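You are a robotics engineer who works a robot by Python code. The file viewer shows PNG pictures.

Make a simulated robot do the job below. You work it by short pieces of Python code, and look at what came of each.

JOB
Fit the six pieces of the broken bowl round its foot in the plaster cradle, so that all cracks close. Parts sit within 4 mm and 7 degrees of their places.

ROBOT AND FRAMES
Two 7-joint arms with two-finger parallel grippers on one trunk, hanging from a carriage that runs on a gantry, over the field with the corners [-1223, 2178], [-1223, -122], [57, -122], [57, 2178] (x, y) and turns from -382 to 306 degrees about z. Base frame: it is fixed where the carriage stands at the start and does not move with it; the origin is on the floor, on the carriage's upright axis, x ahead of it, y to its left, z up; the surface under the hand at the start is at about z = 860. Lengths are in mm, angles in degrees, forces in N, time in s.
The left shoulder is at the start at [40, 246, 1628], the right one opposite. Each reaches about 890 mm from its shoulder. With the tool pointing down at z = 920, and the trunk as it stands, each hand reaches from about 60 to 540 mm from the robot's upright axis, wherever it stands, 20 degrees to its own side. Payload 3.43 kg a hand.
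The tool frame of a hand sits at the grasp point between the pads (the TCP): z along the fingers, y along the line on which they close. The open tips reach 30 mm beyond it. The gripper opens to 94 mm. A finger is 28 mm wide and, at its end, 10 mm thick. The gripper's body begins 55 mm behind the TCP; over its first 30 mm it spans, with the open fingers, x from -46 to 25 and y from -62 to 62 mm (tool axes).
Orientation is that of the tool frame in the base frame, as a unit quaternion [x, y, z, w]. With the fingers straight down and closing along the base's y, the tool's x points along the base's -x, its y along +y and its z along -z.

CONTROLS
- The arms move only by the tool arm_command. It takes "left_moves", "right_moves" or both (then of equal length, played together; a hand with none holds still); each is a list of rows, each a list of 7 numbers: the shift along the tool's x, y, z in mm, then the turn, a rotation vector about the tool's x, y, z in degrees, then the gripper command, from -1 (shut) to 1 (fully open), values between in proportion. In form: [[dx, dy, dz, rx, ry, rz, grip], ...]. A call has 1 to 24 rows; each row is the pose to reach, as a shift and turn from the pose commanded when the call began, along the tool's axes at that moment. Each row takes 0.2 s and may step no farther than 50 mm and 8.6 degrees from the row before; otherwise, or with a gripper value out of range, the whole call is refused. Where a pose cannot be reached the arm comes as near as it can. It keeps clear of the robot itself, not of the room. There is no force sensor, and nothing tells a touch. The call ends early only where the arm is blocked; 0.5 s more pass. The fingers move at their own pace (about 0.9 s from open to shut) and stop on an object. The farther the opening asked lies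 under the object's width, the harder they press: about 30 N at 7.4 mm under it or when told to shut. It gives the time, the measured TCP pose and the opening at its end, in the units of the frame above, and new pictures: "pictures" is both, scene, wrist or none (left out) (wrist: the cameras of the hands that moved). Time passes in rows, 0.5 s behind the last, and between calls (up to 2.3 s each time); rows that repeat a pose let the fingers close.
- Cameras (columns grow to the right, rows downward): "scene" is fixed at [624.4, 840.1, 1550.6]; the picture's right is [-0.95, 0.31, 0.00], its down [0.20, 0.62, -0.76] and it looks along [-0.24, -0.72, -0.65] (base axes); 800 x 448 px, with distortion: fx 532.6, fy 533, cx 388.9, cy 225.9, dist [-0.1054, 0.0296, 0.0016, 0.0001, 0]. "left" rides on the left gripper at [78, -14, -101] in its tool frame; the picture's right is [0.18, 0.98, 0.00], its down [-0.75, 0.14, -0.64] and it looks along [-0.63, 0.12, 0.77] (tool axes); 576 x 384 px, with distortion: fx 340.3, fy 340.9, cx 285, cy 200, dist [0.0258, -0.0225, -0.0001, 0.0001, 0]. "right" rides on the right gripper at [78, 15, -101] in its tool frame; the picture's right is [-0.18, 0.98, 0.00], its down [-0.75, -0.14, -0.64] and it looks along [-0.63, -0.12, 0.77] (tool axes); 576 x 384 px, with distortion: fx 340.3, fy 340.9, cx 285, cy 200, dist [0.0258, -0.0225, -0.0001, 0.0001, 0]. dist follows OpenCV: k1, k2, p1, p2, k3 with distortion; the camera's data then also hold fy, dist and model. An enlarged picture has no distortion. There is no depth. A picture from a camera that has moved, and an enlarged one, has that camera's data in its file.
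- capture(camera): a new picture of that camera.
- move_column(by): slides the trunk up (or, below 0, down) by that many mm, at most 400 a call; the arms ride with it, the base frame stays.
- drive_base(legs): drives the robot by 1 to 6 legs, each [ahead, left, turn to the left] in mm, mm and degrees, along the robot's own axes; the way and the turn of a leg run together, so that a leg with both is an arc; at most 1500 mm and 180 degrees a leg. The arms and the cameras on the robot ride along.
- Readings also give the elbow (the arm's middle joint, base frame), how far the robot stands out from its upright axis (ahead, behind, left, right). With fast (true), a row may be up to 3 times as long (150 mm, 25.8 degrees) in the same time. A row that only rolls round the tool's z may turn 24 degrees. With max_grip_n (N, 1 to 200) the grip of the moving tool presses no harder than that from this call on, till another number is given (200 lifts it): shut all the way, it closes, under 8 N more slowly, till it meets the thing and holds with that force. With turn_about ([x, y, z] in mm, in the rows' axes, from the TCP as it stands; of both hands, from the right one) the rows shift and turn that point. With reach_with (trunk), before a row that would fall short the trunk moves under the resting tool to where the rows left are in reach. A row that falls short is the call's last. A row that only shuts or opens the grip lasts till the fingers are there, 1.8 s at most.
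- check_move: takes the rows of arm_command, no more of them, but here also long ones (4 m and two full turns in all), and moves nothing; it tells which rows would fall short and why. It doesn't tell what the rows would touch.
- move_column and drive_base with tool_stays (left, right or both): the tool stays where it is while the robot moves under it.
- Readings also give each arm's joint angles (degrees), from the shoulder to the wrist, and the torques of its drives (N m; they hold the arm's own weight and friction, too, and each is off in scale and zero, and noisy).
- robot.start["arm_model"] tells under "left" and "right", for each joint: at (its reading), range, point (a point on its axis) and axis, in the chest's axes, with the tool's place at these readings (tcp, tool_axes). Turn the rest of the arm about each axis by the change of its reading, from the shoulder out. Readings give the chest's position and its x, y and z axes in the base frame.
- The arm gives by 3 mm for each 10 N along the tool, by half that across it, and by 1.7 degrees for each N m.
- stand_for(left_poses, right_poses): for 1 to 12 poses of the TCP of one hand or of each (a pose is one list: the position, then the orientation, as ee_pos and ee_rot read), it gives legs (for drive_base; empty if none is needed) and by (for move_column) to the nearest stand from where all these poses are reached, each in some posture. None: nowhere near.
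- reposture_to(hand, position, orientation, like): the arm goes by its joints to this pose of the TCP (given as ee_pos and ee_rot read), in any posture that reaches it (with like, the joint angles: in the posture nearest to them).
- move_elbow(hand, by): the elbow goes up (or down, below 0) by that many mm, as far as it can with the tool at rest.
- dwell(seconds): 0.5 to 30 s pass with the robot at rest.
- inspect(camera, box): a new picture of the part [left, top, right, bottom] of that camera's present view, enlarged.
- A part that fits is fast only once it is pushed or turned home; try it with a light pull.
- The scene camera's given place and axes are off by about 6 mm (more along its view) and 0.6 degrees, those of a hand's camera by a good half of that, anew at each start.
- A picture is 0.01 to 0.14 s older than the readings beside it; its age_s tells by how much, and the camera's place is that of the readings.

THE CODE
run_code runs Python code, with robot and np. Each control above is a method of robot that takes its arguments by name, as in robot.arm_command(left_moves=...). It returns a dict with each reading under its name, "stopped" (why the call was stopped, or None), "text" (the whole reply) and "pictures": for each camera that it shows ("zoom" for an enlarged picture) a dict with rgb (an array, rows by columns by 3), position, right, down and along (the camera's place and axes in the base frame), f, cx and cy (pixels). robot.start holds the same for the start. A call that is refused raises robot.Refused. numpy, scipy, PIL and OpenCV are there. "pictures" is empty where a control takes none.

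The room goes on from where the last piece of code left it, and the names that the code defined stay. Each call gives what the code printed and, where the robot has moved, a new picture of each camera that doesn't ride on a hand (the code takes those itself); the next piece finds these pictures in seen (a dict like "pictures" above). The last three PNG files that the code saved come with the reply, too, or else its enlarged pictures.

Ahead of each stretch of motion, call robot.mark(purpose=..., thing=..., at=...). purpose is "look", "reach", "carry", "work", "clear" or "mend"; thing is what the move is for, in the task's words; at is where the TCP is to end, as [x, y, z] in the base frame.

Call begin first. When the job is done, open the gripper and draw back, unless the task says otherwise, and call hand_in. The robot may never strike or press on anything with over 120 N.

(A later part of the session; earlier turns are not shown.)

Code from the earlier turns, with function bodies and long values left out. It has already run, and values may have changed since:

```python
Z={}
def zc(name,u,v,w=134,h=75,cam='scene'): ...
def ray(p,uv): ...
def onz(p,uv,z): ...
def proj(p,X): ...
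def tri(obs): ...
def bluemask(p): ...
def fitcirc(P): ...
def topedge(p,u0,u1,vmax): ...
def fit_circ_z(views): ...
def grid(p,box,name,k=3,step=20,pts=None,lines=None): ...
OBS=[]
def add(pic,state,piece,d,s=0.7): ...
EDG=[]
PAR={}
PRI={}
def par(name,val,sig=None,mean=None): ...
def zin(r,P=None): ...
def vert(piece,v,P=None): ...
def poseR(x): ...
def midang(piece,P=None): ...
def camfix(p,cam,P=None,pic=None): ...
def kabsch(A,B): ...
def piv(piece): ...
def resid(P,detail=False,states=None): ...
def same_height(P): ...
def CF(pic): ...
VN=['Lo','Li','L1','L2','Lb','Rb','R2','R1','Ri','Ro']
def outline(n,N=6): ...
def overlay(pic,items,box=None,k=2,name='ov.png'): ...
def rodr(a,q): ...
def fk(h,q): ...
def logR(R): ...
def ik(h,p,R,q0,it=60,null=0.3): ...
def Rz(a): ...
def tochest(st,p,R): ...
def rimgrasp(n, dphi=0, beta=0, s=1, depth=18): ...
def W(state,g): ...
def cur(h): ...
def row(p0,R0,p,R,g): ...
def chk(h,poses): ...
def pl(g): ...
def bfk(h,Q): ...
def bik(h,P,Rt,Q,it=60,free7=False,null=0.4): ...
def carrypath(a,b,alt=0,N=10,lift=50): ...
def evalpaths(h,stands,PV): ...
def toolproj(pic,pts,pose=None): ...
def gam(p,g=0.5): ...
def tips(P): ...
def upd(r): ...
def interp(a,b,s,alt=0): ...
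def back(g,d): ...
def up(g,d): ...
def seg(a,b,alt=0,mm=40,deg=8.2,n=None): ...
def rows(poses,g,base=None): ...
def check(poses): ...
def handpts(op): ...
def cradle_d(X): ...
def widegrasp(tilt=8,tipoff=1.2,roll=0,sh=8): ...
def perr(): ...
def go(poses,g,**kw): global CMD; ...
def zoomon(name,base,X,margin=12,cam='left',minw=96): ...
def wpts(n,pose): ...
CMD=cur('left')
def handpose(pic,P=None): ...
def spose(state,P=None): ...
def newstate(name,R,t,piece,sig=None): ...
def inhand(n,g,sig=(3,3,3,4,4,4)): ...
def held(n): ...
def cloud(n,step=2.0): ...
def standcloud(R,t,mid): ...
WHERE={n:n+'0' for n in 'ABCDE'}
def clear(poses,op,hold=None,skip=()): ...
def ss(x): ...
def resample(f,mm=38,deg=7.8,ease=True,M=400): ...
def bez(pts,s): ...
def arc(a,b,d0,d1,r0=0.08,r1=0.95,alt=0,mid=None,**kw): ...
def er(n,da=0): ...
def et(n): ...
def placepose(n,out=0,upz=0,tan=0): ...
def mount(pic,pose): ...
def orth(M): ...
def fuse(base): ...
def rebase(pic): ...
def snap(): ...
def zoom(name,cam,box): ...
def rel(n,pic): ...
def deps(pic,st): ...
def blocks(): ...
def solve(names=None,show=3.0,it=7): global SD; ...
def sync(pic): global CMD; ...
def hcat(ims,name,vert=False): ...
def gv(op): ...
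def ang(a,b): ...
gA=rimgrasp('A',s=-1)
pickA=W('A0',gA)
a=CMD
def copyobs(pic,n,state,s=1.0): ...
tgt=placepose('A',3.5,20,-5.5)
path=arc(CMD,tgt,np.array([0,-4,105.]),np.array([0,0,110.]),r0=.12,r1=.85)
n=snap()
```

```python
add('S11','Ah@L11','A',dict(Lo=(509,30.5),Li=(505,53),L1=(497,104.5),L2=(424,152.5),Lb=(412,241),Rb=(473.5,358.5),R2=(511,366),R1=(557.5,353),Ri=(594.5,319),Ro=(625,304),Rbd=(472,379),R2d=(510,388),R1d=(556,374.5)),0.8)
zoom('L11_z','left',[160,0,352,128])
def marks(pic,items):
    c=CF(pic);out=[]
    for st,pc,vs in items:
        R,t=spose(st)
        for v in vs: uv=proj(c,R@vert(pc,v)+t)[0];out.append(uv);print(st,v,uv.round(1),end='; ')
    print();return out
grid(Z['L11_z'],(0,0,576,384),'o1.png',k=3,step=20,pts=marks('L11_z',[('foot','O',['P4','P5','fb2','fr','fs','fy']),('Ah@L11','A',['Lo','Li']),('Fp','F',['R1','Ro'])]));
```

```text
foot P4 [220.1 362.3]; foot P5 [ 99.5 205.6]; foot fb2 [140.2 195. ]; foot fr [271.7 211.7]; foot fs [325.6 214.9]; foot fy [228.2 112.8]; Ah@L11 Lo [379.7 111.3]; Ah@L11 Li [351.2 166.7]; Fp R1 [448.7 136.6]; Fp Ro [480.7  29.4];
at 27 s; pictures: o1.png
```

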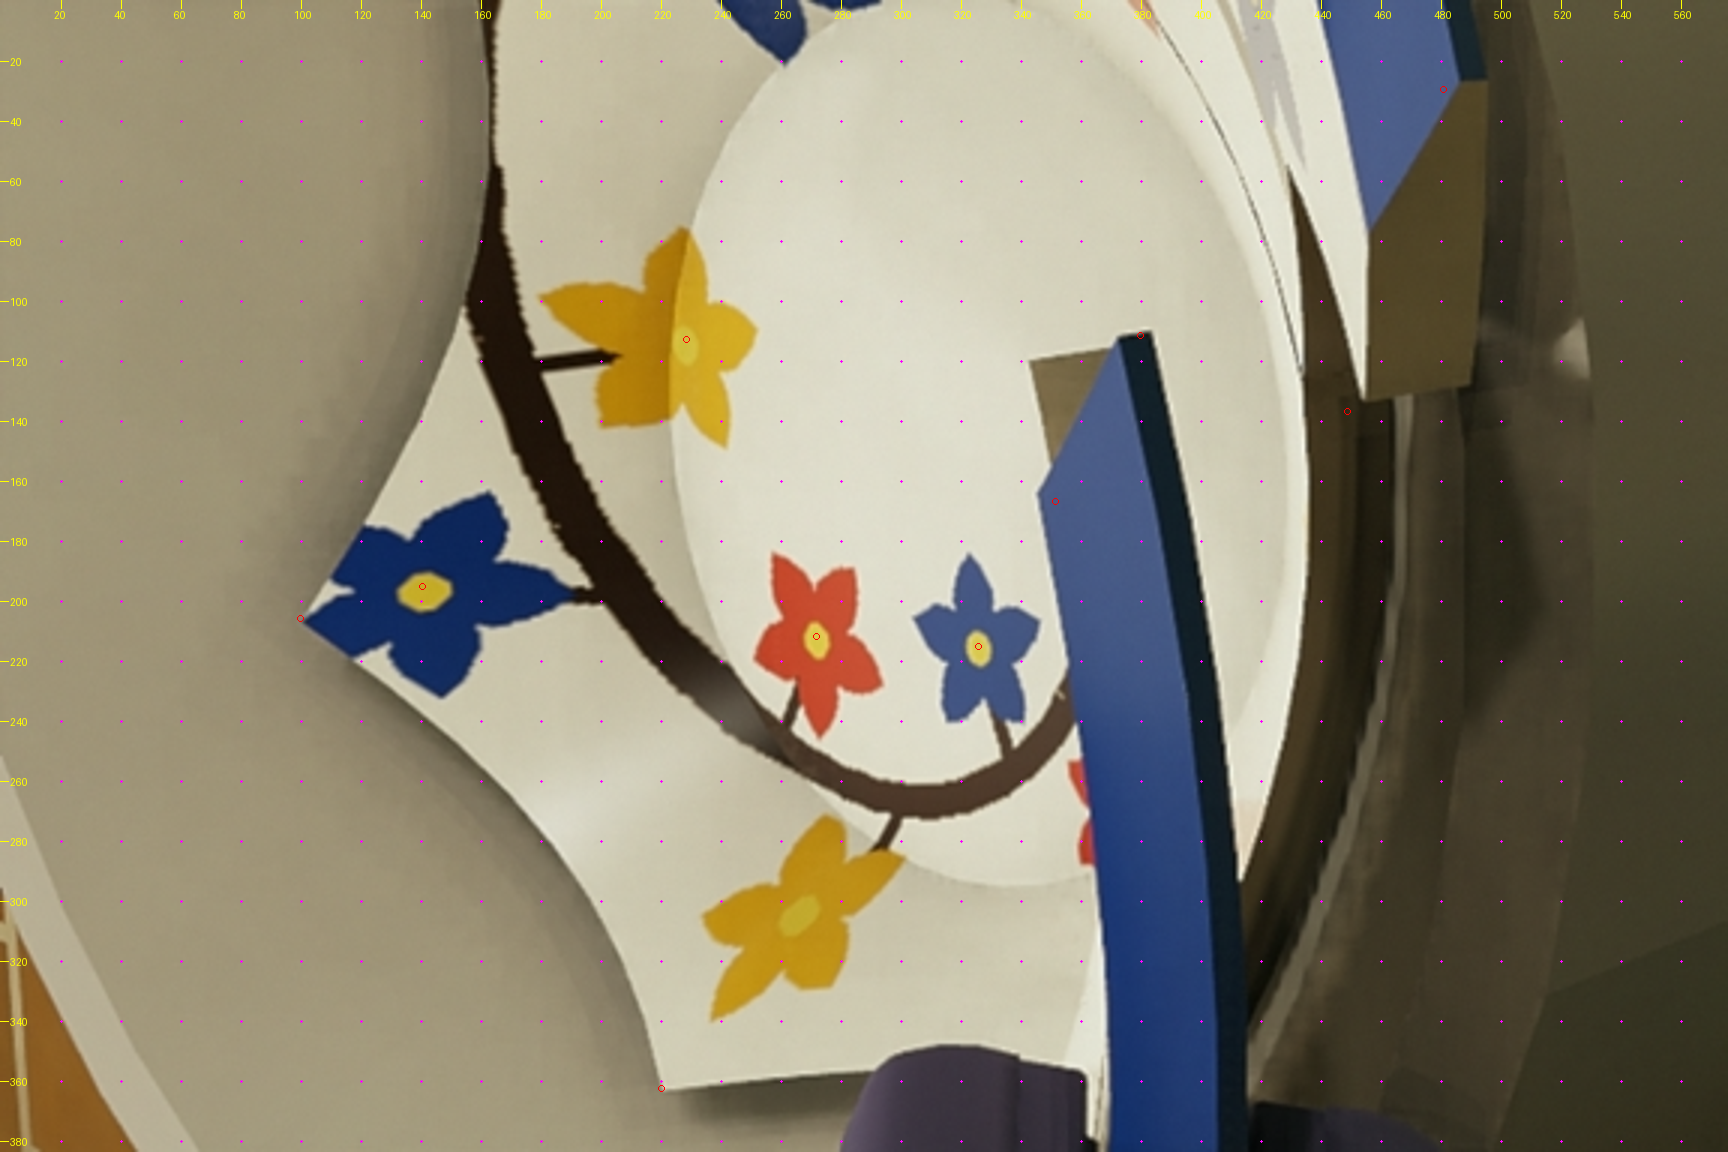

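```python
def loosen(n,state,sig=(.8,.8,.8,1,1,1)):
    OBS[:]=[o for o in OBS if o[1]!=state];EDG[:]=[e for e in EDG if e[1]!=state]
    PRI[n+'h']=(PAR[n+'h'].copy(),np.array(sig,float))
loosen('A','Ah@L10')
add('L11_z','foot','O',dict(P4=(220.3,363),P5=(100,207),fb2=(141,196.7),fr=(271.7,213),fs=(325.7,215.7),fy=(228,115)),1.0)
add('L11_z','Ah@L11','A',dict(Lo=(372.3,112),Li=(345,164)),1.2)
add('L11_z','Fp','F',dict(R1=(455,133),R1d=(489.5,127.5),Ro=(486,26.5)),1.2)
EDG.append(('L11_z','Ah@L11','rim',np.array([(387,180),(399.5,260),(405,340)],float),1.5))
solve();print(PAR['Ah'],SD['Ah'],PAR['h_L11'],PAR['Fp'],rel('A','L11'))
sync('L11')
path=[placepose('A',3.2,9,-3.5),placepose('A',2.2,4,-2.0),placepose('A',1.4,1.6,-1.2)]
clear(path,6,'A')
go(path,-1)
n=snap();print(n,rel('A',n))
zoom('S12','scene',[310,270,453,350]);zoom(n+'_z','left',[160,0,352,128])
grid(Z[n+'_z'],(0,0,576,384),'o1.png',k=3,step=20,pts=marks(n+'_z',[('foot','O',['P4','P5','fb2','fr','fs','fy']),('Ah@'+n,'A',['Lo','Li']),('Fp','F',['R1','Ro'])]))
grid(Z['S12'],(370,50,650,430),'o2.png',k=3,step=20,pts=marks('S12',[('Ah@'+n,'A',VN)]));
```

```text
rms 0.52 its 3
[ 1.31  0.76 -1.67 -0.18  0.15 -0.9 ] [0.29 0.33 0.51 0.24 0.18 0.19] [ 0.   -0.   -0.27  0.02 -0.02 -0.01] [ 0.22 -0.29 -0.35  0.03 -0.1   0.14] (array([ 3.2 , -6.54, 20.45]), array([0.8 , 0.19, 1.31]))
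0 [416. 368. 985.] ['hand-cradle 13.1', 'A-cradle 2.4']
1 [417. 366. 980.] ['hand-cradle 9.0', 'A-cradle 0.5']
2 [418. 366. 978.] ['hand-cradle 6.6', 'A-cradle -0.3']
t 27.7 pos [418.3, 365.6, 977.4] err [ 0.54  0.   -0.59] [ 0.14 -0.42 -0.28] open 6.2 q [23.5, 37.9, -137.8, 92.3, -35.4, -88.1, -41.3] tq [-1.32, 5.84, -1.73, 5.65, -0.46, 0.09, 0.1] chest [54.7, 189.5, 1629.2] ["left joints allow a turn about the tool's z of: [180.0, -250.0]"]
L12 (array([ 0.02, -1.68,  1.34]), array([-0.12,  0.42, -0.25]))
foot P4 [172.5 415.5]; foot P5 [ 44.5 256.5]; foot fb2 [ 86.6 244.3]; foot fr [222.1 257.9]; foot fs [275.6 260.8]; foot fy [173.6 157.4]; Ah@L12 Lo [372.1 111. ]; Ah@L12 Li [345.2 165.2]; Fp R1 [368.4 192.2]; Fp Ro [383.3  84.5]; 
Ah@L12 Lo [496.6  71.4]; Ah@L12 Li [492.2  93.1]; Ah@L12 L1 [483.8 144.4]; Ah@L12 L2 [412.  189.7]; Ah@L12 Lb [398.4 276.3]; Ah@L12 Rb [453.2 392.9]; Ah@L12 R2 [487.8 401. ]; Ah@L12 R1 [532.4 387.2]; Ah@L12 Ri [568.4 355.7]; Ah@L12 Ro [600.2 341. ];
at 28 s; pictures: scene, o1.png, o2.png
```

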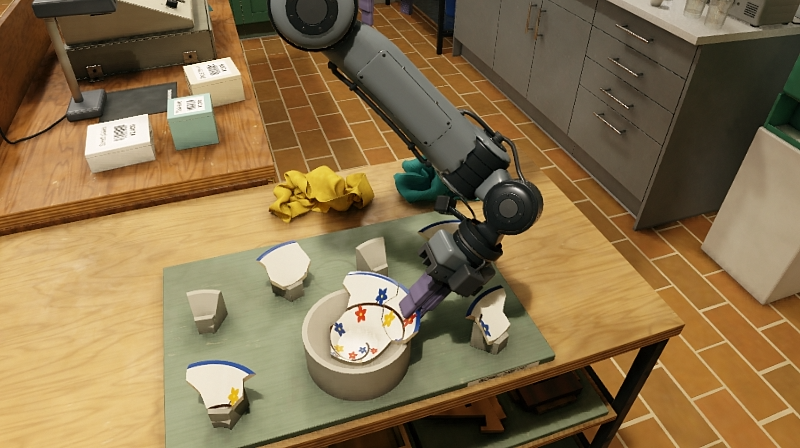

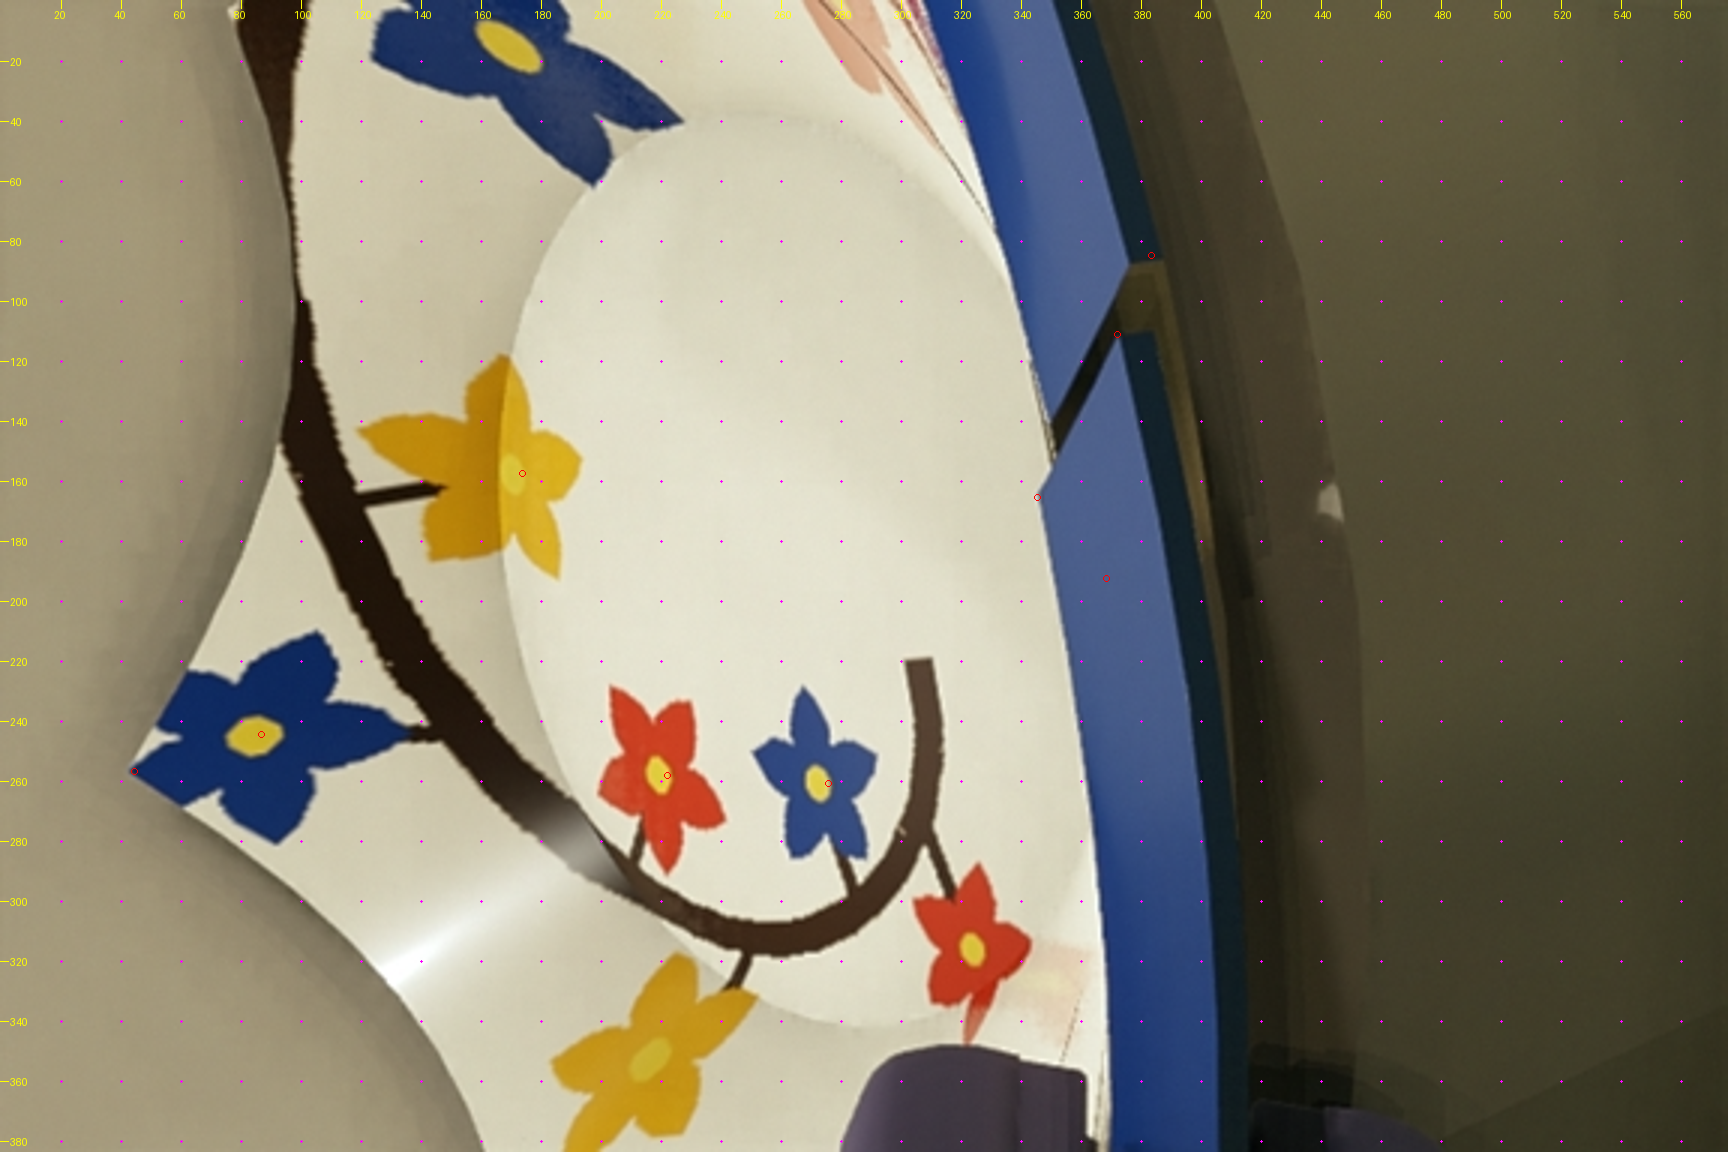

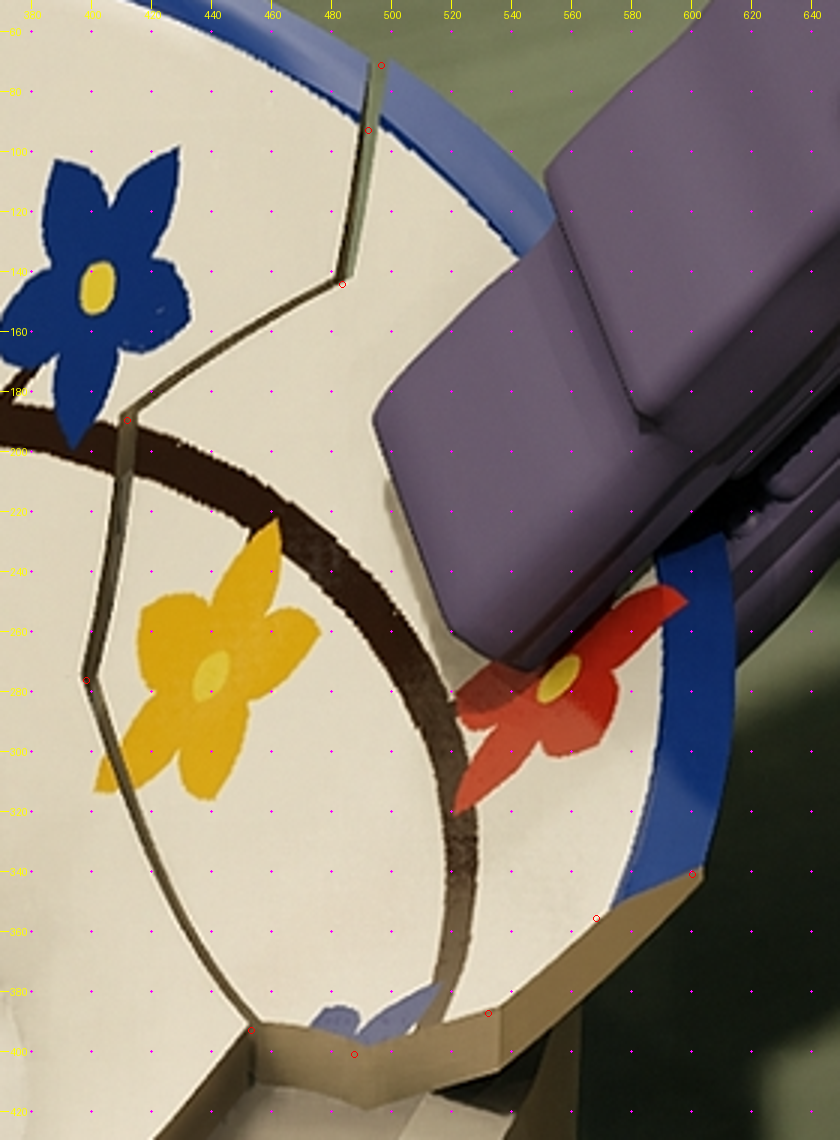

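```python
add('L12_z','foot','O',dict(P5=(42.5,256.7),fb2=(84.3,245),fr=(219.3,258),fs=(272,260.7),fy=(170.5,158),fr2=(323.7,316),fb=(169.3,15.5)),1.0)
add('L12_z','Ah@L12','A',dict(Lo=(372.7,111.5),Li=(345,164)),1.2)
add('L12_z','Fp','F',dict(Ro=(376,88)),1.2)
add('S12','Ah@L12','A',dict(Lo=(498.7,69.5),L1=(487,141.5),L2=(415.5,187),Lb=(402,274),Rb=(456,390),R2=(490.5,398),R1=(536.5,385),Ri=(573,353),Ro=(604,338),R2d=(490.5,419),R1d=(535.5,406.5)),0.8)
solve();r0=rel('A','L12');print(r0)
sync('L12')
go([placepose('A',0.3,0.2,-0.2)],-1)
n=snap();print(n,rel('A',n))
zoom('S13','scene',[310,270,453,350]);grid(Z['S13'],(370,50,650,430),'o2.png',k=3,step=20);
```

```text
rms 0.52 its 3
(array([ 1.05, -1.14,  1.43]), array([-0.08,  0.43, -0.18]))
t 28.5 pos [418.1, 364.3, 976.1] err [-1.07 -0.43 -0.48] [ 0.15 -0.09  0.12] open 6.2 q [24.1, 37.8, -138.4, 92.4, -35.3, -87.4, -40.9] tq [-0.73, 6.41, -1.86, 5.56, -0.47, 0.12, 0.14] chest [54.7, 189.6, 1629.2] ["left joints allow a turn about the tool's z of: [180.0, -250.0]"]
L13 (array([ 0.73, -0.09,  0.31]), array([-0.15,  0.01,  0.13]))
at 28 s; pictures: scene, o2.png
```

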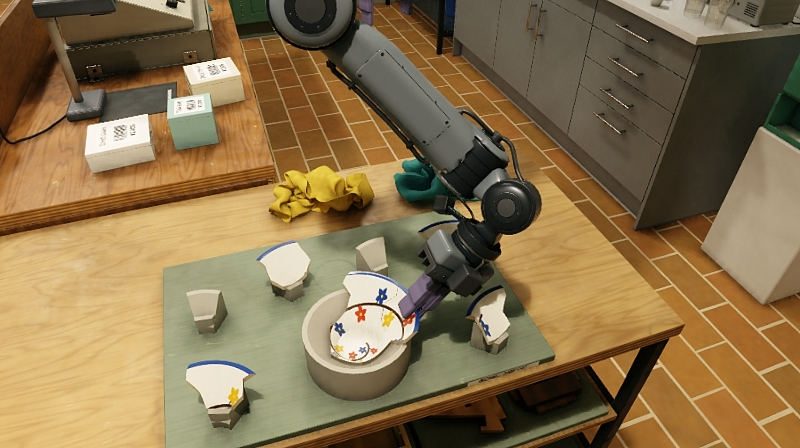

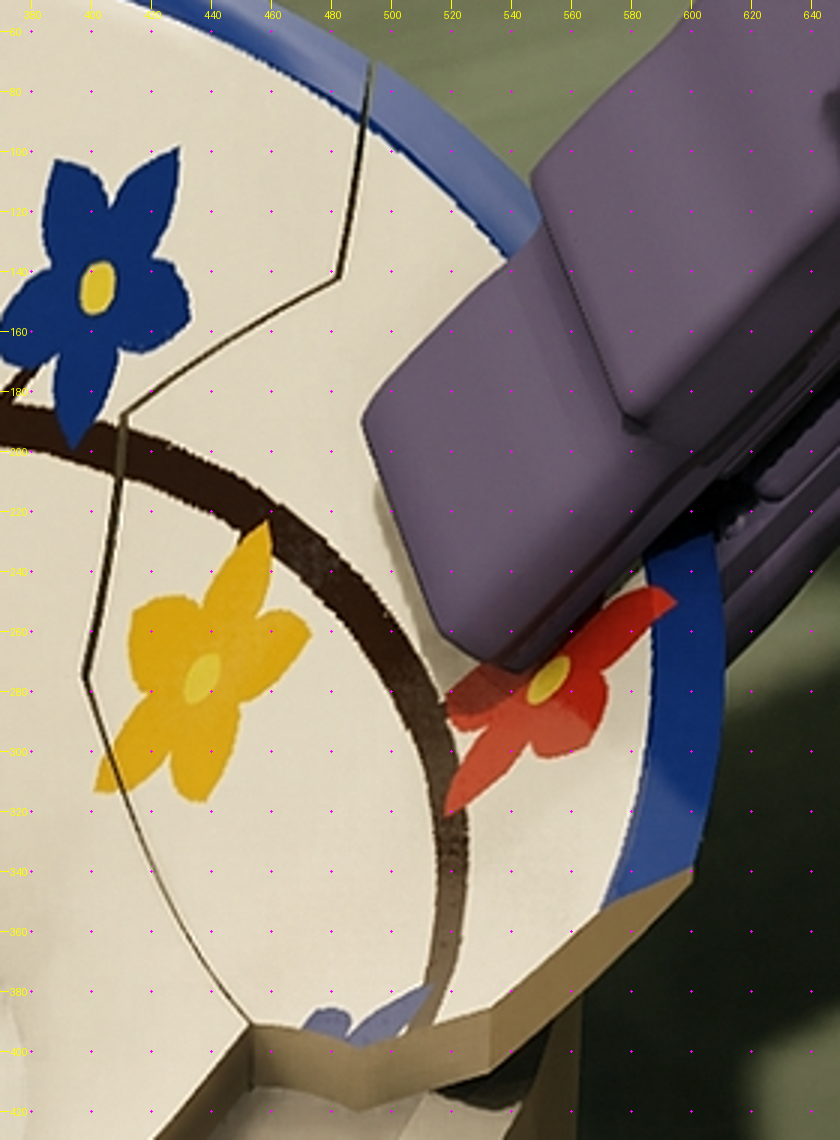

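```python
robot.mark(purpose='clear',thing='the bowl piece with the branch, red and yellow flowers',at=[float(v) for v in back(CMD,35)[0]])
go([CMD],gv(28))
newstate('Ap',*spose('foot'),'A',[1.5,1.5,1.5,2,2,2]);WHERE['A']='Ap'
zoom('S14','scene',[310,270,453,350]);grid(Z['S14'],(370,50,650,430),'o2.png',k=3,step=20)
def options(n,bes=(0,10,-10),alts=(0,),dphi=0):
    ret=back(CMD,40)
    for be in bes:
      for s in(-1,1):
       for alt in alts:
        g=rimgrasp(n,beta=be,s=s,dphi=dphi);a=W(n+'0',g);b=W('foot',g)
        print(be,s,alt,round(ang(CMD,a)),round(ang(a,b)),check([ret]+seg(ret,back(a,35),n=6)+[a,up(a,50)]+seg(up(a,50),up(b,50),alt,n=10)+[b])[:260])
options('D',alts=(0,1))
```

```text
t 29.2 pos [418.6, 364.5, 975.9] err [-0.57 -0.23 -0.68] [0.24 0.34 0.15] open 28.2 q [24.5, 37.7, -139.0, 92.7, -35.2, -87.0, -40.7] tq [0.93, 6.46, -2.31, 5.71, -0.59, -0.42, 0.11] chest [54.5, 189.7, 1629.1] ["left joints allow a turn about the tool's z of: [180.0, -250.0]"]
0 -1 0 122 177 left hand would fall short: row 13, 14, 15, 16, 17, 18, 19, 20 (row 13: the arm would meet the robot's body; short by 6.0 mm and 129.0 degrees; another posture of the arm reaches the last pose; with reach_with the robot looks for a place from which the rows ar
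0 -1 1 122 177 left hand would fall short: row 17, 18, 19, 20 (row 17: the arm would meet the robot's body; short by 6.0 mm and 6.0 degrees; another posture of the arm reaches the last pose; with reach_with the robot looks for a place from which the rows are in reach)
0 1 0 95 177 left hand would fall short: row 3, 4, 5, 6, 7, 8, 9, 10, 11, 12, 13, 14, 15, 16, 17, 18, 19, 20 (row 3: joint 3 at its end (1 is at the shoulder); short by 11.0 mm and 18.0 degrees; another posture of the arm reaches the last pose; with reach_with the robot lo
0 1 1 95 177 left hand would fall short: row 3, 4, 5, 6, 7, 8, 9, 10, 11, 12, 13, 15, 16, 18, 19, 20 (row 3: joint 3 at its end (1 is at the shoulder); short by 11.0 mm and 18.0 degrees; another posture of the arm reaches the last pose; with reach_with the robot looks for 
10 -1 0 128 177 left hand would fall short: row 12, 13, 14, 15, 16, 17, 18, 19, 20 (row 12: joint 3, 6 at its end (1 is at the shoulder); short by 7.0 mm and 134.0 degrees; another posture of the arm reaches the last pose; with reach_with the robot looks for a place from whic
10 -1 1 128 177 left hand would fall short: row 18, 19, 20 (row 18: the arm would meet the robot's body; short by 4.0 mm and 5.0 degrees; another posture of the arm reaches the last pose; with reach_with the robot looks for a place from which the rows are in reach)
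10 1 0 96 177 left hand would fall short: row 2, 3, 4, 5, 6, 7, 8, 9, 10, 11, 12, 13, 14, 15, 16, 17, 18, 19, 20 (row 2: joint 3 at its end (1 is at the shoulder); short by 2.0 mm and 4.0 degrees; another posture of the arm reaches the last pose; with reach_with the robot l
10 1 1 96 177 left hand would fall short: row 2, 3, 4, 5, 6, 7, 8, 9, 10, 11, 12, 13, 14, 15, 16, 19, 20 (row 2: joint 3 at its end (1 is at the shoulder); short by 2.0 mm and 4.0 degrees; another posture of the arm reaches the last pose; with reach_with the robot looks for
-10 -1 0 116 177 left hand would fall short: row 13, 14, 15, 16, 17, 18, 19, 20 (row 13: the arm would meet the robot's body; short by 7.0 mm and 142.0 degrees; another posture of the arm reaches the last pose; with reach_with the robot looks for a place from which the rows ar
-10 -1 1 116 177 left hand would fall short: row 16, 17, 18, 19, 20 (row 16: the arm would meet the robot's body; short by 6.0 mm and 6.0 degrees; another posture of the arm reaches the last pose; with reach_with the robot looks for a place from which the rows are in reach)
-10 1 0 96 177 left hand would fall short: row 3, 4, 5, 6, 7 (row 3: joint 3 at its end (1 is at the shoulder); short by 11.0 mm and 15.0 degrees; another posture of the arm reaches the last pose; with reach_with the robot looks for a place from which the rows are in reach)
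-10 1 1 96 177 left hand would fall short: row 3, 4, 5, 6, 7, 14, 15, 16, 17, 18, 19, 20 (row 3: joint 3 at its end (1 is at the shoulder); short by 11.0 mm and 15.0 degrees; another posture of the arm reaches the last pose; with reach_with the robot looks for a place from w
at 29 s; pictures: scene, o2.png
```

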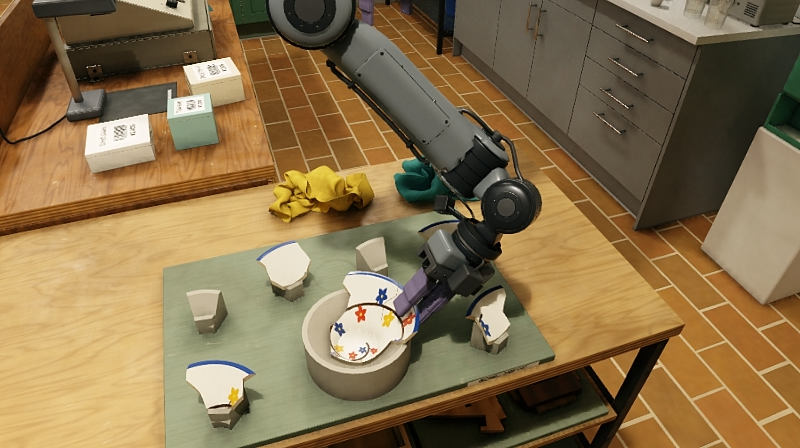

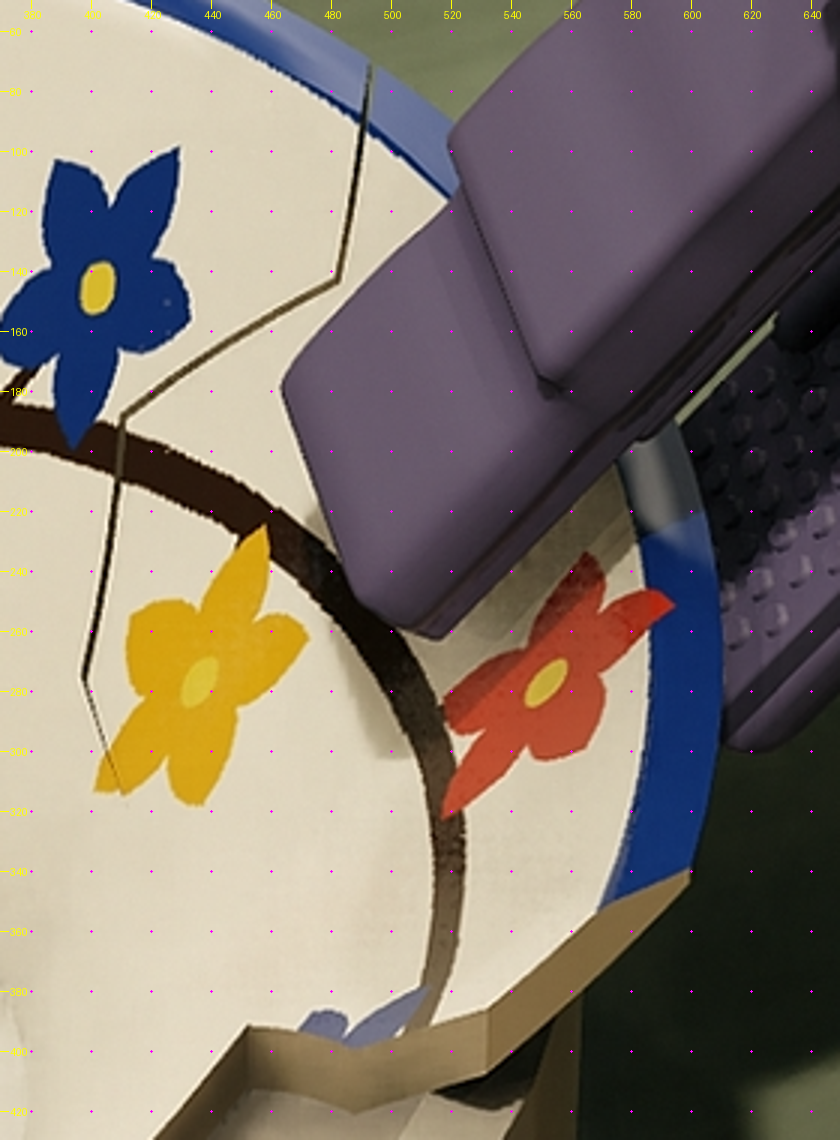

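```python
def swing(a,b,s,alt=0,s2=None):
    z0,z1=a[1][:,2],b[1][:,2];ax=np.cross(z0,z1);an=np.arctan2(np.linalg.norm(ax),z0@z1);ax=ax/max(np.linalg.norm(ax),1e-9)
    T=(rodr(ax,an)@a[1]).T@b[1];tw=np.arctan2(T[1,0],T[0,0])
    if alt: tw-=2*np.pi*np.sign(tw)
    return a[0]+(b[0]-a[0])*s,rodr(ax,an*s)@a[1]@Rz(np.degrees(tw)*(s if s2 is None else s2))
def twist(a,b):
    z0,z1=a[1][:,2],b[1][:,2];ax=np.cross(z0,z1);an=np.arctan2(np.linalg.norm(ax),z0@z1);ax/=np.linalg.norm(ax)
    T=(rodr(ax,an)@a[1]).T@b[1];return round(np.degrees(np.arctan2(T[1,0],T[0,0])))
def sseg(a,b,alt,n): return [swing(a,b,(i+1)/n,alt) for i in range(n)]
def short(t): return t.replace('left hand would fall short: ','').replace('; with reach_with the robot looks for a place from which the rows are in reach','').replace('; another posture of the arm reaches the last pose',' +other').replace(' (1 is at the shoulder)','')[:200]
def options(n,bes=(0,10,-10),alts=(0,1),a0s=(0,),dphi=0,ss_=(-1,1)):
    ret=back(CMD,40)
    for be in bes:
      for s in ss_:
       for a0 in a0s:
        for alt in alts:
         g=rimgrasp(n,beta=be,s=s,dphi=dphi);a=W(n+'0',g);b=W('foot',g)
         try: t=short(check([ret]+sseg(ret,back(a,35),a0,6)+[a,up(a,50)]+sseg(up(a,50),up(b,50),alt,10)+[b]))
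         except robot.Refused as e: t='refused '+str(e)[:80]
         print('be',be,'s',s,'a0',a0,'alt',alt,twist(CMD,a),twist(a,b),t)
options('D',a0s=(0,1))
```

```text
be 0 s -1 a0 0 alt 0 -108 -177 row 13, 14, 15, 16, 17, 18, 19, 20 (row 13: joint 3, 5 at its end; short by 7.0 mm and 112.0 degrees +other)
be 0 s -1 a0 0 alt 1 -108 -177 row 19 (row 19: joint 5, 7 at its end; short by 10.0 mm and 14.0 degrees +other)
be 0 s -1 a0 1 alt 0 -108 -177 row 5, 6, 11, 12, 13, 14, 15, 16, 17, 18, 19, 20 (row 5: joint 3, 7 at its end; short by 8.0 mm and 42.0 degrees +other)
be 0 s -1 a0 1 alt 1 -108 -177 row 5, 6, 11, 12, 13, 14, 15, 16, 17, 18, 19, 20 (row 5: joint 3, 7 at its end; short by 8.0 mm and 42.0 degrees +other)
be 0 s 1 a0 0 alt 0 72 -177 every row is in reach
be 0 s 1 a0 0 alt 1 72 -177 row 11, 12, 13, 14, 15, 16 (row 11: joint 3, 7 at its end; short by 3.0 mm and 3.0 degrees +other)
be 0 s 1 a0 1 alt 0 72 -177 row 5, 6, 7, 8, 9, 10, 11, 12, 13, 14, 15, 16, 17, 18, 19, 20 (row 5: joint 3 at its end; short by 5.0 mm and 168.0 degrees +other)
be 0 s 1 a0 1 alt 1 72 -177 row 5, 6, 7, 8, 9, 10, 11, 12, 13, 14, 15, 16, 17, 18, 19, 20 (row 5: joint 3 at its end; short by 5.0 mm and 168.0 degrees +other)
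be 10 s -1 a0 0 alt 0 -114 -176 row 13, 14, 15, 16, 17, 18, 19, 20 (row 13: joint 3, 5 at its end; short by 9.0 mm and 202.0 degrees +other)
be 10 s -1 a0 0 alt 1 -114 -176 row 19, 20 (row 19: joint 5, 7 at its end; short by 14.0 mm and 20.0 degrees +other)
be 10 s -1 a0 1 alt 0 -114 -176 row 4, 5, 6, 7, 10, 11, 12, 13, 14, 15, 16, 17, 18, 19, 20 (row 4: joint 3, 7 at its end; short by 1.0 mm and 14.0 degrees +other)
be 10 s -1 a0 1 alt 1 -114 -176 row 4, 5, 6, 7, 10, 11, 12, 13, 14, 15, 16, 17, 18, 19, 20 (row 4: joint 3, 7 at its end; short by 1.0 mm and 14.0 degrees +other)
be 10 s 1 a0 0 alt 0 66 -176 every row is in reach
be 10 s 1 a0 0 alt 1 66 -176 row 11, 12, 13, 14, 15, 16, 17 (row 11: joint 3, 7 at its end; short by 6.0 mm and 6.0 degrees +other)
be 10 s 1 a0 1 alt 0 66 -176 row 5, 6, 7, 8, 9, 10, 11, 12, 13, 14, 15, 16, 17, 18, 19, 20 (row 5: joint 3 at its end; short by 5.0 mm and 177.0 degrees +other)
be 10 s 1 a0 1 alt 1 66 -176 row 5, 6, 7, 8, 9, 10, 11, 12, 13, 14, 15, 16, 17, 18, 19, 20 (row 5: joint 3 at its end; short by 5.0 mm and 177.0 degrees +other)
be -10 s -1 a0 0 alt 0 -103 -176 row 13, 14, 15, 16, 17, 18, 19, 20 (row 13: joint 3, 5 at its end; short by 7.0 mm and 114.0 degrees +other)
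be -10 s -1 a0 0 alt 1 -103 -176 row 19 (row 19: joint 5, 7 at its end; short by 5.0 mm and 7.0 degrees +other)
be -10 s -1 a0 1 alt 0 -103 -176 row 5, 6, 11, 13, 14, 15, 16, 17, 18, 19, 20 (row 5: joint 3, 7 at its end; short by 6.0 mm and 29.0 degrees +other)
be -10 s -1 a0 1 alt 1 -103 -176 row 5, 6, 19 (row 5: joint 3, 7 at its end; short by 6.0 mm and 29.0 degrees +other)
be -10 s 1 a0 0 alt 0 77 -176 every row is in reach
be -10 s 1 a0 0 alt 1 77 -176 row 12, 13, 14, 15, 16 (row 12: joint 3, 7 at its end; short by 17.0 mm and 20.0 degrees +other)
be -10 s 1 a0 1 alt 0 77 -176 row 5, 6, 7, 8, 9, 10 (row 5: joint 3 at its end; short by 6.0 mm and 160.0 degrees +other)
be -10 s 1 a0 1 alt 1 77 -176 row 5, 6, 7, 8, 9, 10, 12, 13, 14, 15, 16 (row 5: joint 3 at its end; short by 6.0 mm and 160.0 degrees +other)
at 29 s; pictures: scene
```

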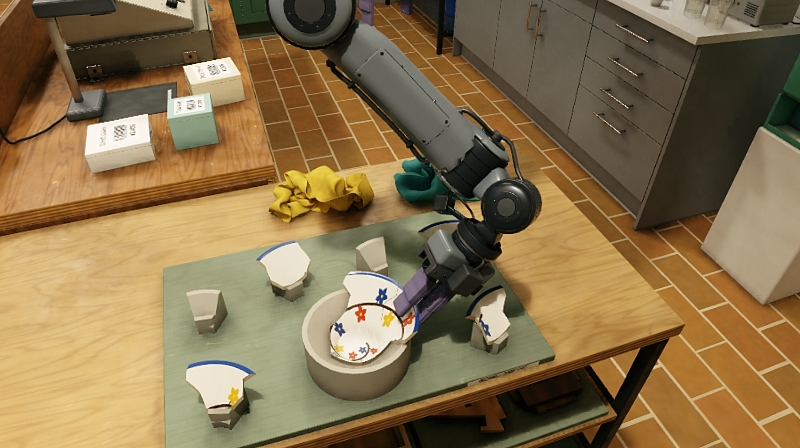

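```python
def sarc(a,b,d0,d1,r0=0.08,r1=0.95,alt=0,mid=None,**kw):
    pts=[a[0],a[0]+d0]+([np.array(m,float) for m in mid] if mid is not None else [])+[b[0]+d1,b[0]]
    return resample(lambda s:(bez(pts,s),swing(a,b,ss((s-r0)/(r1-r0)),alt)[1]),**kw)
def thin(path,k): 
    idx=np.unique(np.round(np.linspace(0,len(path)-1,k)).astype(int));return [path[i] for i in idx]
gD=rimgrasp('D',s=1);pickD=W('D0',gD);hov=back(pickD,32)
path=sarc(CMD,hov,-CMD[1][:,2]*110,-hov[1][:,2]*70+[0,0,15],r0=.15,r1=.92)
clear(path,28)
b=W('foot',gD);tg=(b[0]+er('D')*3.5-et('D')*5.5+[0,0,20],b[1])
p2=sarc(pickD,tg,np.array([0,0,120.]),np.array([0,0,100.]),r0=.12,r1=.85)
print(len(path),len(p2),short(check(thin(path,9)+[pickD]+thin(p2,13)+[b])))
```

```text
0 [410. 365. 988.] ['hand-A 10.3']
1 [ 386.  360. 1016.] ['hand-A 32.6']
2 [ 376.  355. 1029.] ['hand-D 45.3']
3 [ 371.  351. 1034.] ['hand-D 49.0']
4 [ 367.  348. 1037.] ['hand-D 52.2']
5 [ 364.  345. 1039.] ['hand-D 53.6']
6 [ 362.  343. 1040.] ['hand-D 54.2']
7 [ 360.  340. 1041.] ['hand-D 55.2']
8 [ 358.  338. 1040.] ['hand-D 56.5']
9 [ 356.  336. 1039.] ['hand-A 57.6']
10 [ 355.  334. 1037.] ['hand-A 57.4']
11 [ 353.  333. 1034.] ['hand-A 57.8']
12 [ 351.  332. 1030.] ['hand-D 56.0']
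13 [ 349.  332. 1023.] ['hand-D 49.1']
14 [ 343.  339. 1002.] ['hand-D 29.0']
15 [340. 345. 990.] ['hand-D 17.6']
16 29 every row is in reach
at 29 s; pictures: scene
```

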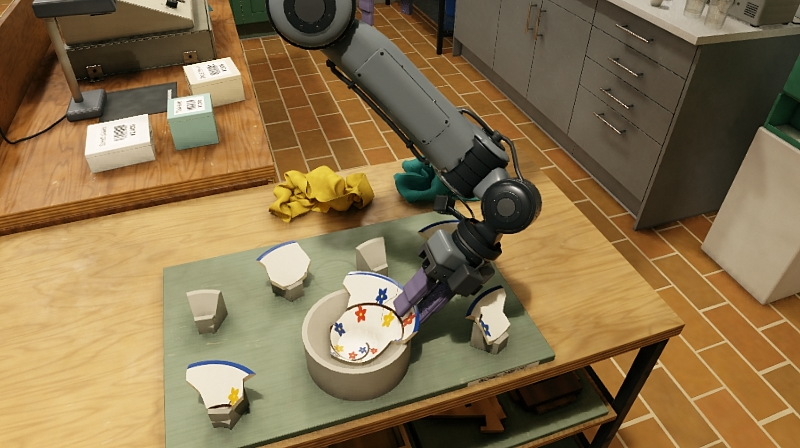

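```python
clear([pickD,b],28,skip=('D',));print(short(check(path+[pickD])))
robot.mark(purpose='reach',thing='the bowl piece with the branch end and blue flower',at=[float(v) for v in pickD[0]])
go(path,gv(28))
n=snap();print(n)
zoomon(n+'_D',n,wpts('D',spose('D0')))
overlay(n+'_D',[('D',spose('D0'))],name='o1.png');marks(n+'_D',[('D0','D',VN+['R1d','R2d','Rbd'])])
zoom('S15','scene',[290,268,451,358]);overlay('S15',[('F',spose('foot')),('A',spose('foot'))],name='o2.png');
```

```text
0 [330. 363. 965.] ['hand-standD 11.4']
1 [471. 444. 977.] ['hand-cradle 7.9']
every row is in reach
t 32.9 pos [338.6, 343.6, 988.7] err [-0.95 -1.71 -0.87] [0.21 0.33 0.38] open 28.2 q [35.4, 51.9, -123.7, 95.8, -42.5, -9.5, -133.9] tq [5.3, 7.9, 0.15, 4.74, -1.11, 0.52, 0.0] chest [54.9, 189.9, 1628.9] ["left joints allow a turn about the tool's z of: [40.0, -320.0]"]
L14
D0 Lo [245.5 358.9]; D0 Li [256.4 330.9]; D0 L1 [253.5 286.2]; D0 L2 [253.9 241.3]; D0 Lb [258.8 217.7]; D0 Rb [291.6  40.6]; D0 R2 [289.7  70. ]; D0 R1 [332.8  26.2]; D0 Ri [341.7  31. ]; D0 Ro [324.8  25.7]; D0 R1d [306.5  13.8]; D0 R2d [267.7  58.1]; D0 Rbd [271.6  30.4];
at 33 s; pictures: scene, o1.png, o2.png
```

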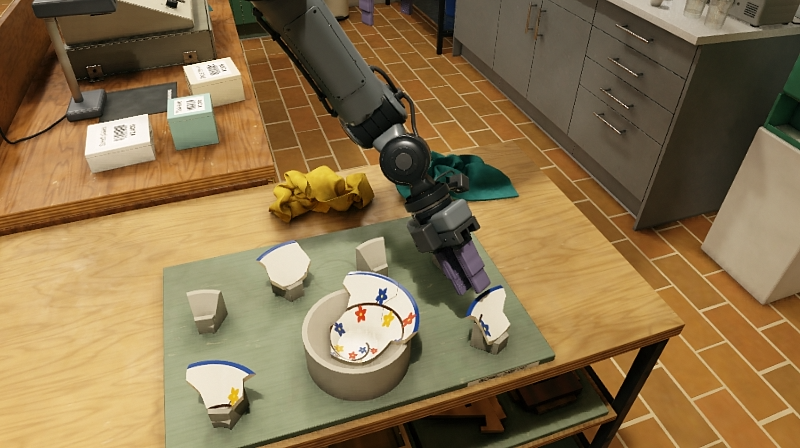

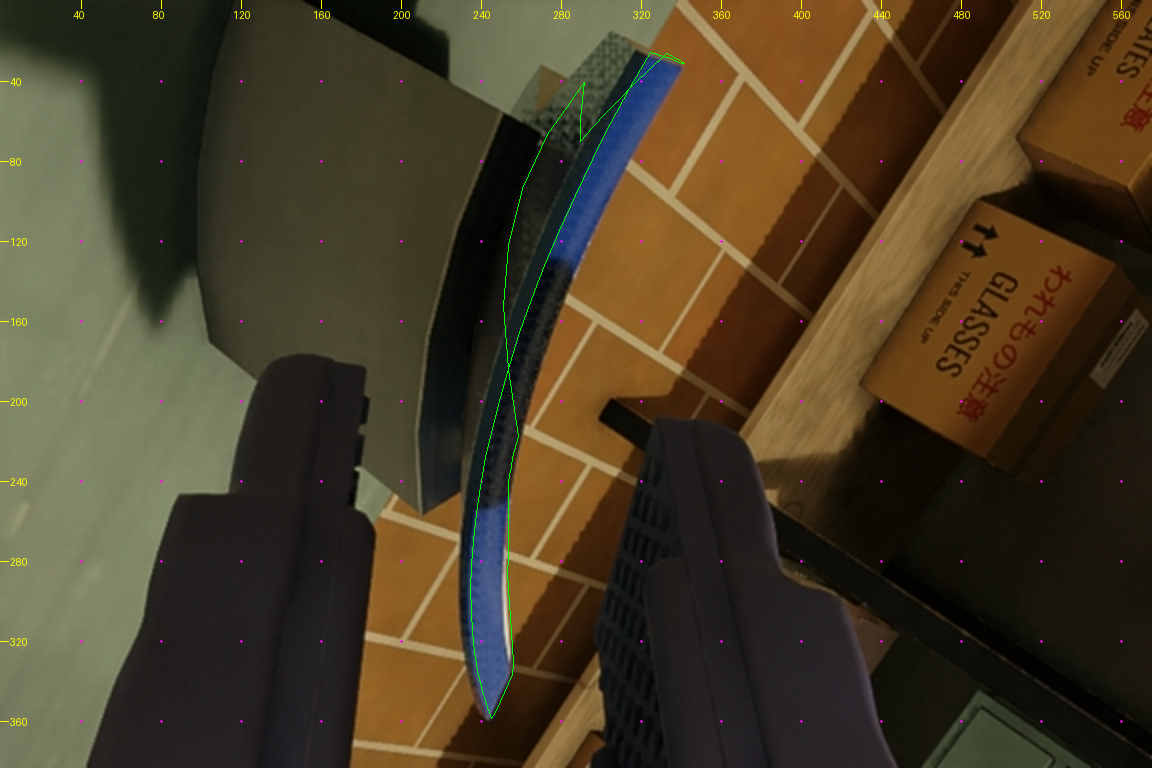

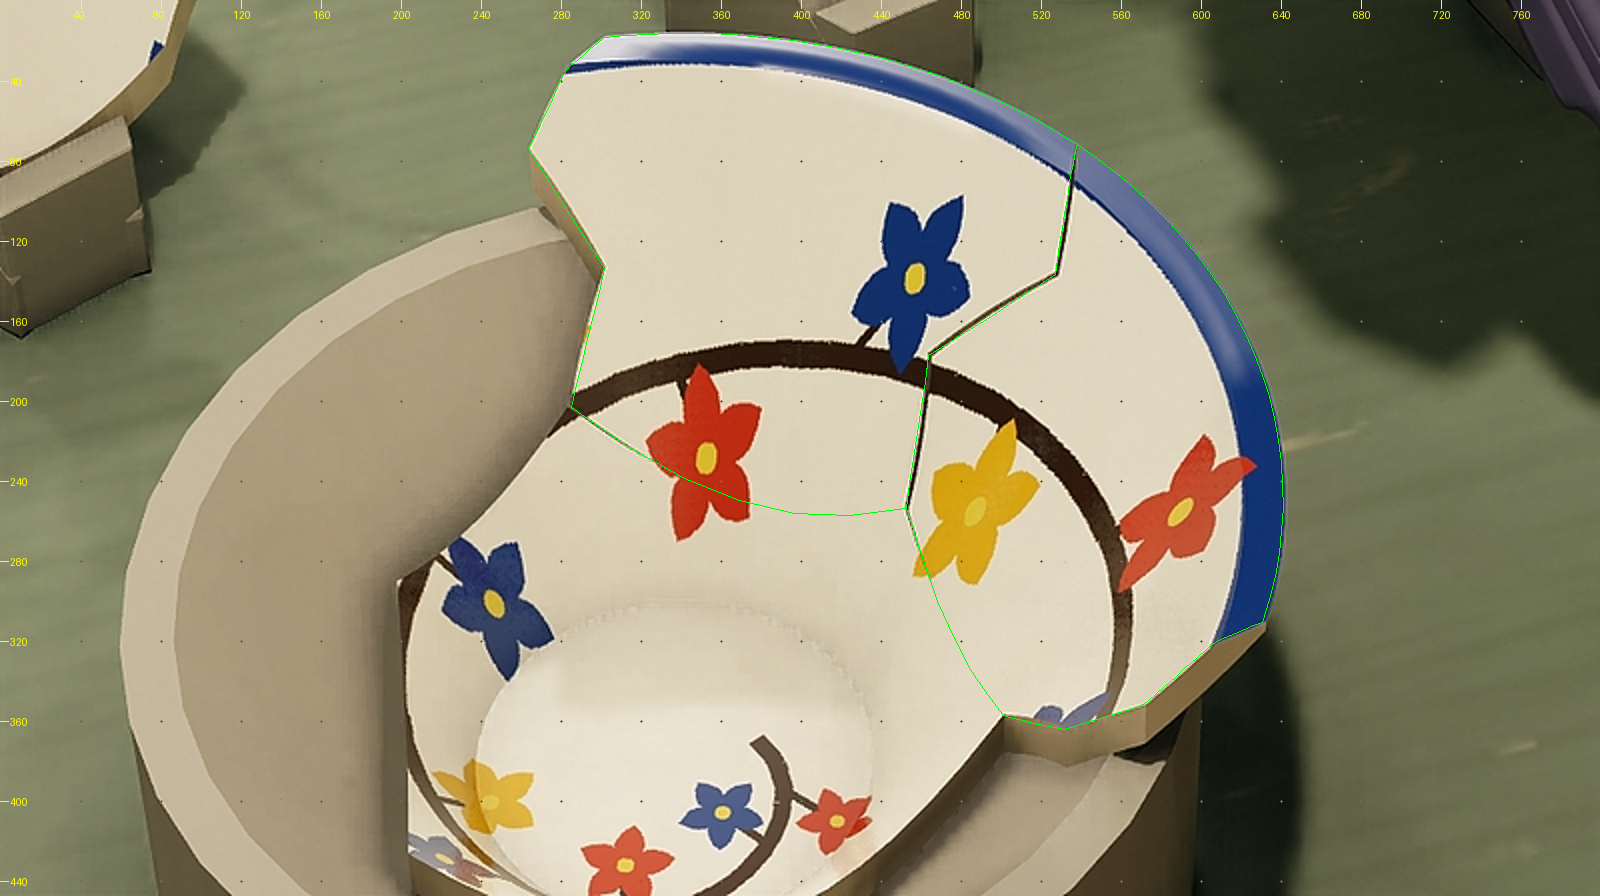

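```python
add('L14_D','D0','D',dict(Lo=(244.5,360),Ro=(323.5,27),Ri=(341,32),R1d=(305,15),Rbd=(270,32)),1.3)
add('S15','Ap','A',dict(Ro=(632,310.5),Ri=(608,321),R1=(572,352),R2=(532,364),Rb=(501,357),Lo=(539,72.5),L1=(529,137.5),L2=(465.5,177.5)),0.8)
solve();print(PAR['h_L14'],PAR['Ap'])
def grab(n,g,pic):
    sync(pic);pk=W(n+'0',g);a=CMD
    go([interp(a,pk,.5),interp(a,pk,.88),pk],gv(28))
    go([CMD],-1,max_grip_n=30)
    m=snap();R,t=spose(n+'0');Rh,th=handpose(m)
    newstate(n+'h',Rh.T@R,Rh.T@(t-th),n,[1,1,1,1.2,1.2,1.2])
    print(m,'hand vs plan',th-pk[0]);del WHERE[n];return m
gD=rimgrasp('D',s=1)
n=grab('D',gD,'L14')
zoomon(n+'_D',n,wpts('D',spose('D0')));zoom('S16','scene',[420,282,554,357])
overlay(n+'_D',[('D',spose('Dh@'+n))],name='o1.png');overlay('S16',[('D',spose('D0'))],name='o2.png')
tgt=placepose('D',4,20,-6)
path=sarc(CMD,tgt,np.array([0,-3,125.]),np.array([0,0,110.]),r0=.12,r1=.85)
clear(path,6,'D');print(short(check(thin(path,23)+[placepose('D')])))
```

```text
rms 0.54 its 4
  big S15 Ap Ri [-3.21  1.84]
[ 0.1  -0.12  0.01  0.02  0.02  0.01] [-0.13  0.23  0.15  0.34 -0.85 -0.08]
t 33.7 pos [327.9, 362.5, 966.1] err [-2.02 -0.88  1.13] [ 0.03 -0.09 -0.23] open 28.2 q [31.5, 48.7, -124.1, 91.3, -39.1, -10.2, -134.8] tq [3.86, 8.11, -0.34, 4.95, -0.96, 0.41, 0.05] chest [54.8, 189.9, 1628.9] ["left joints allow a turn about the tool's z of: [40.0, -330.0]"]
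t 34.7 pos [327.6, 363.0, 966.6] err [-2.32 -0.38  1.63] [ 0.13 -0.06 -0.24] open 6.1 q [31.5, 48.7, -124.2, 91.4, -39.2, -10.1, -134.9] tq [5.0, 7.47, 0.09, 3.85, -0.7, 0.24, 0.14] chest [54.8, 190.0, 1628.9] ["left joints allow a turn about the tool's z of: [40.0, -330.0]"]
L15 hand vs plan [-1.58 -0.03  0.88]
0 [331. 363. 980.] ['hand-standD 21.8', 'D-standD 8.8']
1 [ 339.  368. 1015.] ['hand-A 52.7', 'D-standD 28.6']
2 [ 347.  372. 1031.] ['hand-standD 69.7', 'D-standD 34.0']
3 [ 353.  376. 1039.] ['hand-A 74.5', 'D-standD 35.9']
4 [ 358.  379. 1045.] ['hand-A 74.5', 'D-standD 37.2']
5 [ 363.  382. 1049.] ['hand-A 74.9', 'D-standD 38.3']
6 [ 368.  384. 1053.] ['hand-A 75.4', 'D-standD 40.7']
7 [ 372.  387. 1057.] ['hand-A 73.5', 'D-standD 43.4']
8 [ 377.  390. 1060.] ['hand-A 71.7', 'D-standD 47.4']
9 [ 381.  392. 1062.] ['hand-A 70.5', 'D-standD 52.7']
10 [ 385.  395. 1064.] ['hand-A 70.0', 'D-A 49.3']
11 [ 389.  397. 1066.] ['hand-A 70.1', 'D-A 41.1']
12 [ 394.  400. 1067.] ['hand-A 70.6', 'D-A 33.4']
13 [ 398.  402. 1069.] ['hand-A 71.4', 'D-A 26.8']
14 [ 402.  405. 1069.] ['hand-A 72.3', 'D-A 21.8']
15 [ 406.  407. 1070.] ['hand-A 73.1', 'D-A 19.3']
16 [ 411.  410. 1071.] ['hand-A 73.5', 'D-A 17.3']
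17 [ 415.  413. 1071.] ['hand-A 73.4', 'D-A 16.7']
18 [ 419.  415. 1071.] ['hand-A 72.6', 'D-A 16.3']
19 [ 424.  418. 1070.] ['hand-A 71.6', 'D-A 16.3']
20 [ 428.  421. 1069.] ['hand-A 70.1', 'D-A 16.4']
21 [ 433.  423. 1068.] ['hand-A 68.1', 'D-A 17.2']
22 [ 438.  426. 1067.] ['hand-A 65.9', 'D-A 18.4']
23 [ 443.  429. 1064.] ['hand-A 63.6', 'D-A 20.8']
24 [ 448.  433. 1061.] ['hand-A 60.8', 'D-A 24.1']
25 [ 454.  437. 1056.] ['hand-A 56.9', 'D-A 27.7']
26 [ 463.  442. 1046.] ['hand-A 49.8', 'D-A 31.2']
27 [ 476.  449. 1013.] ['hand-A 32.9', 'D-A 15.3']
28 [477. 450. 998.] ['hand-cradle 25.2', 'D-A 6.6']
every row is in reach
at 35 s; pictures: scene, o1.png, o2.png
```

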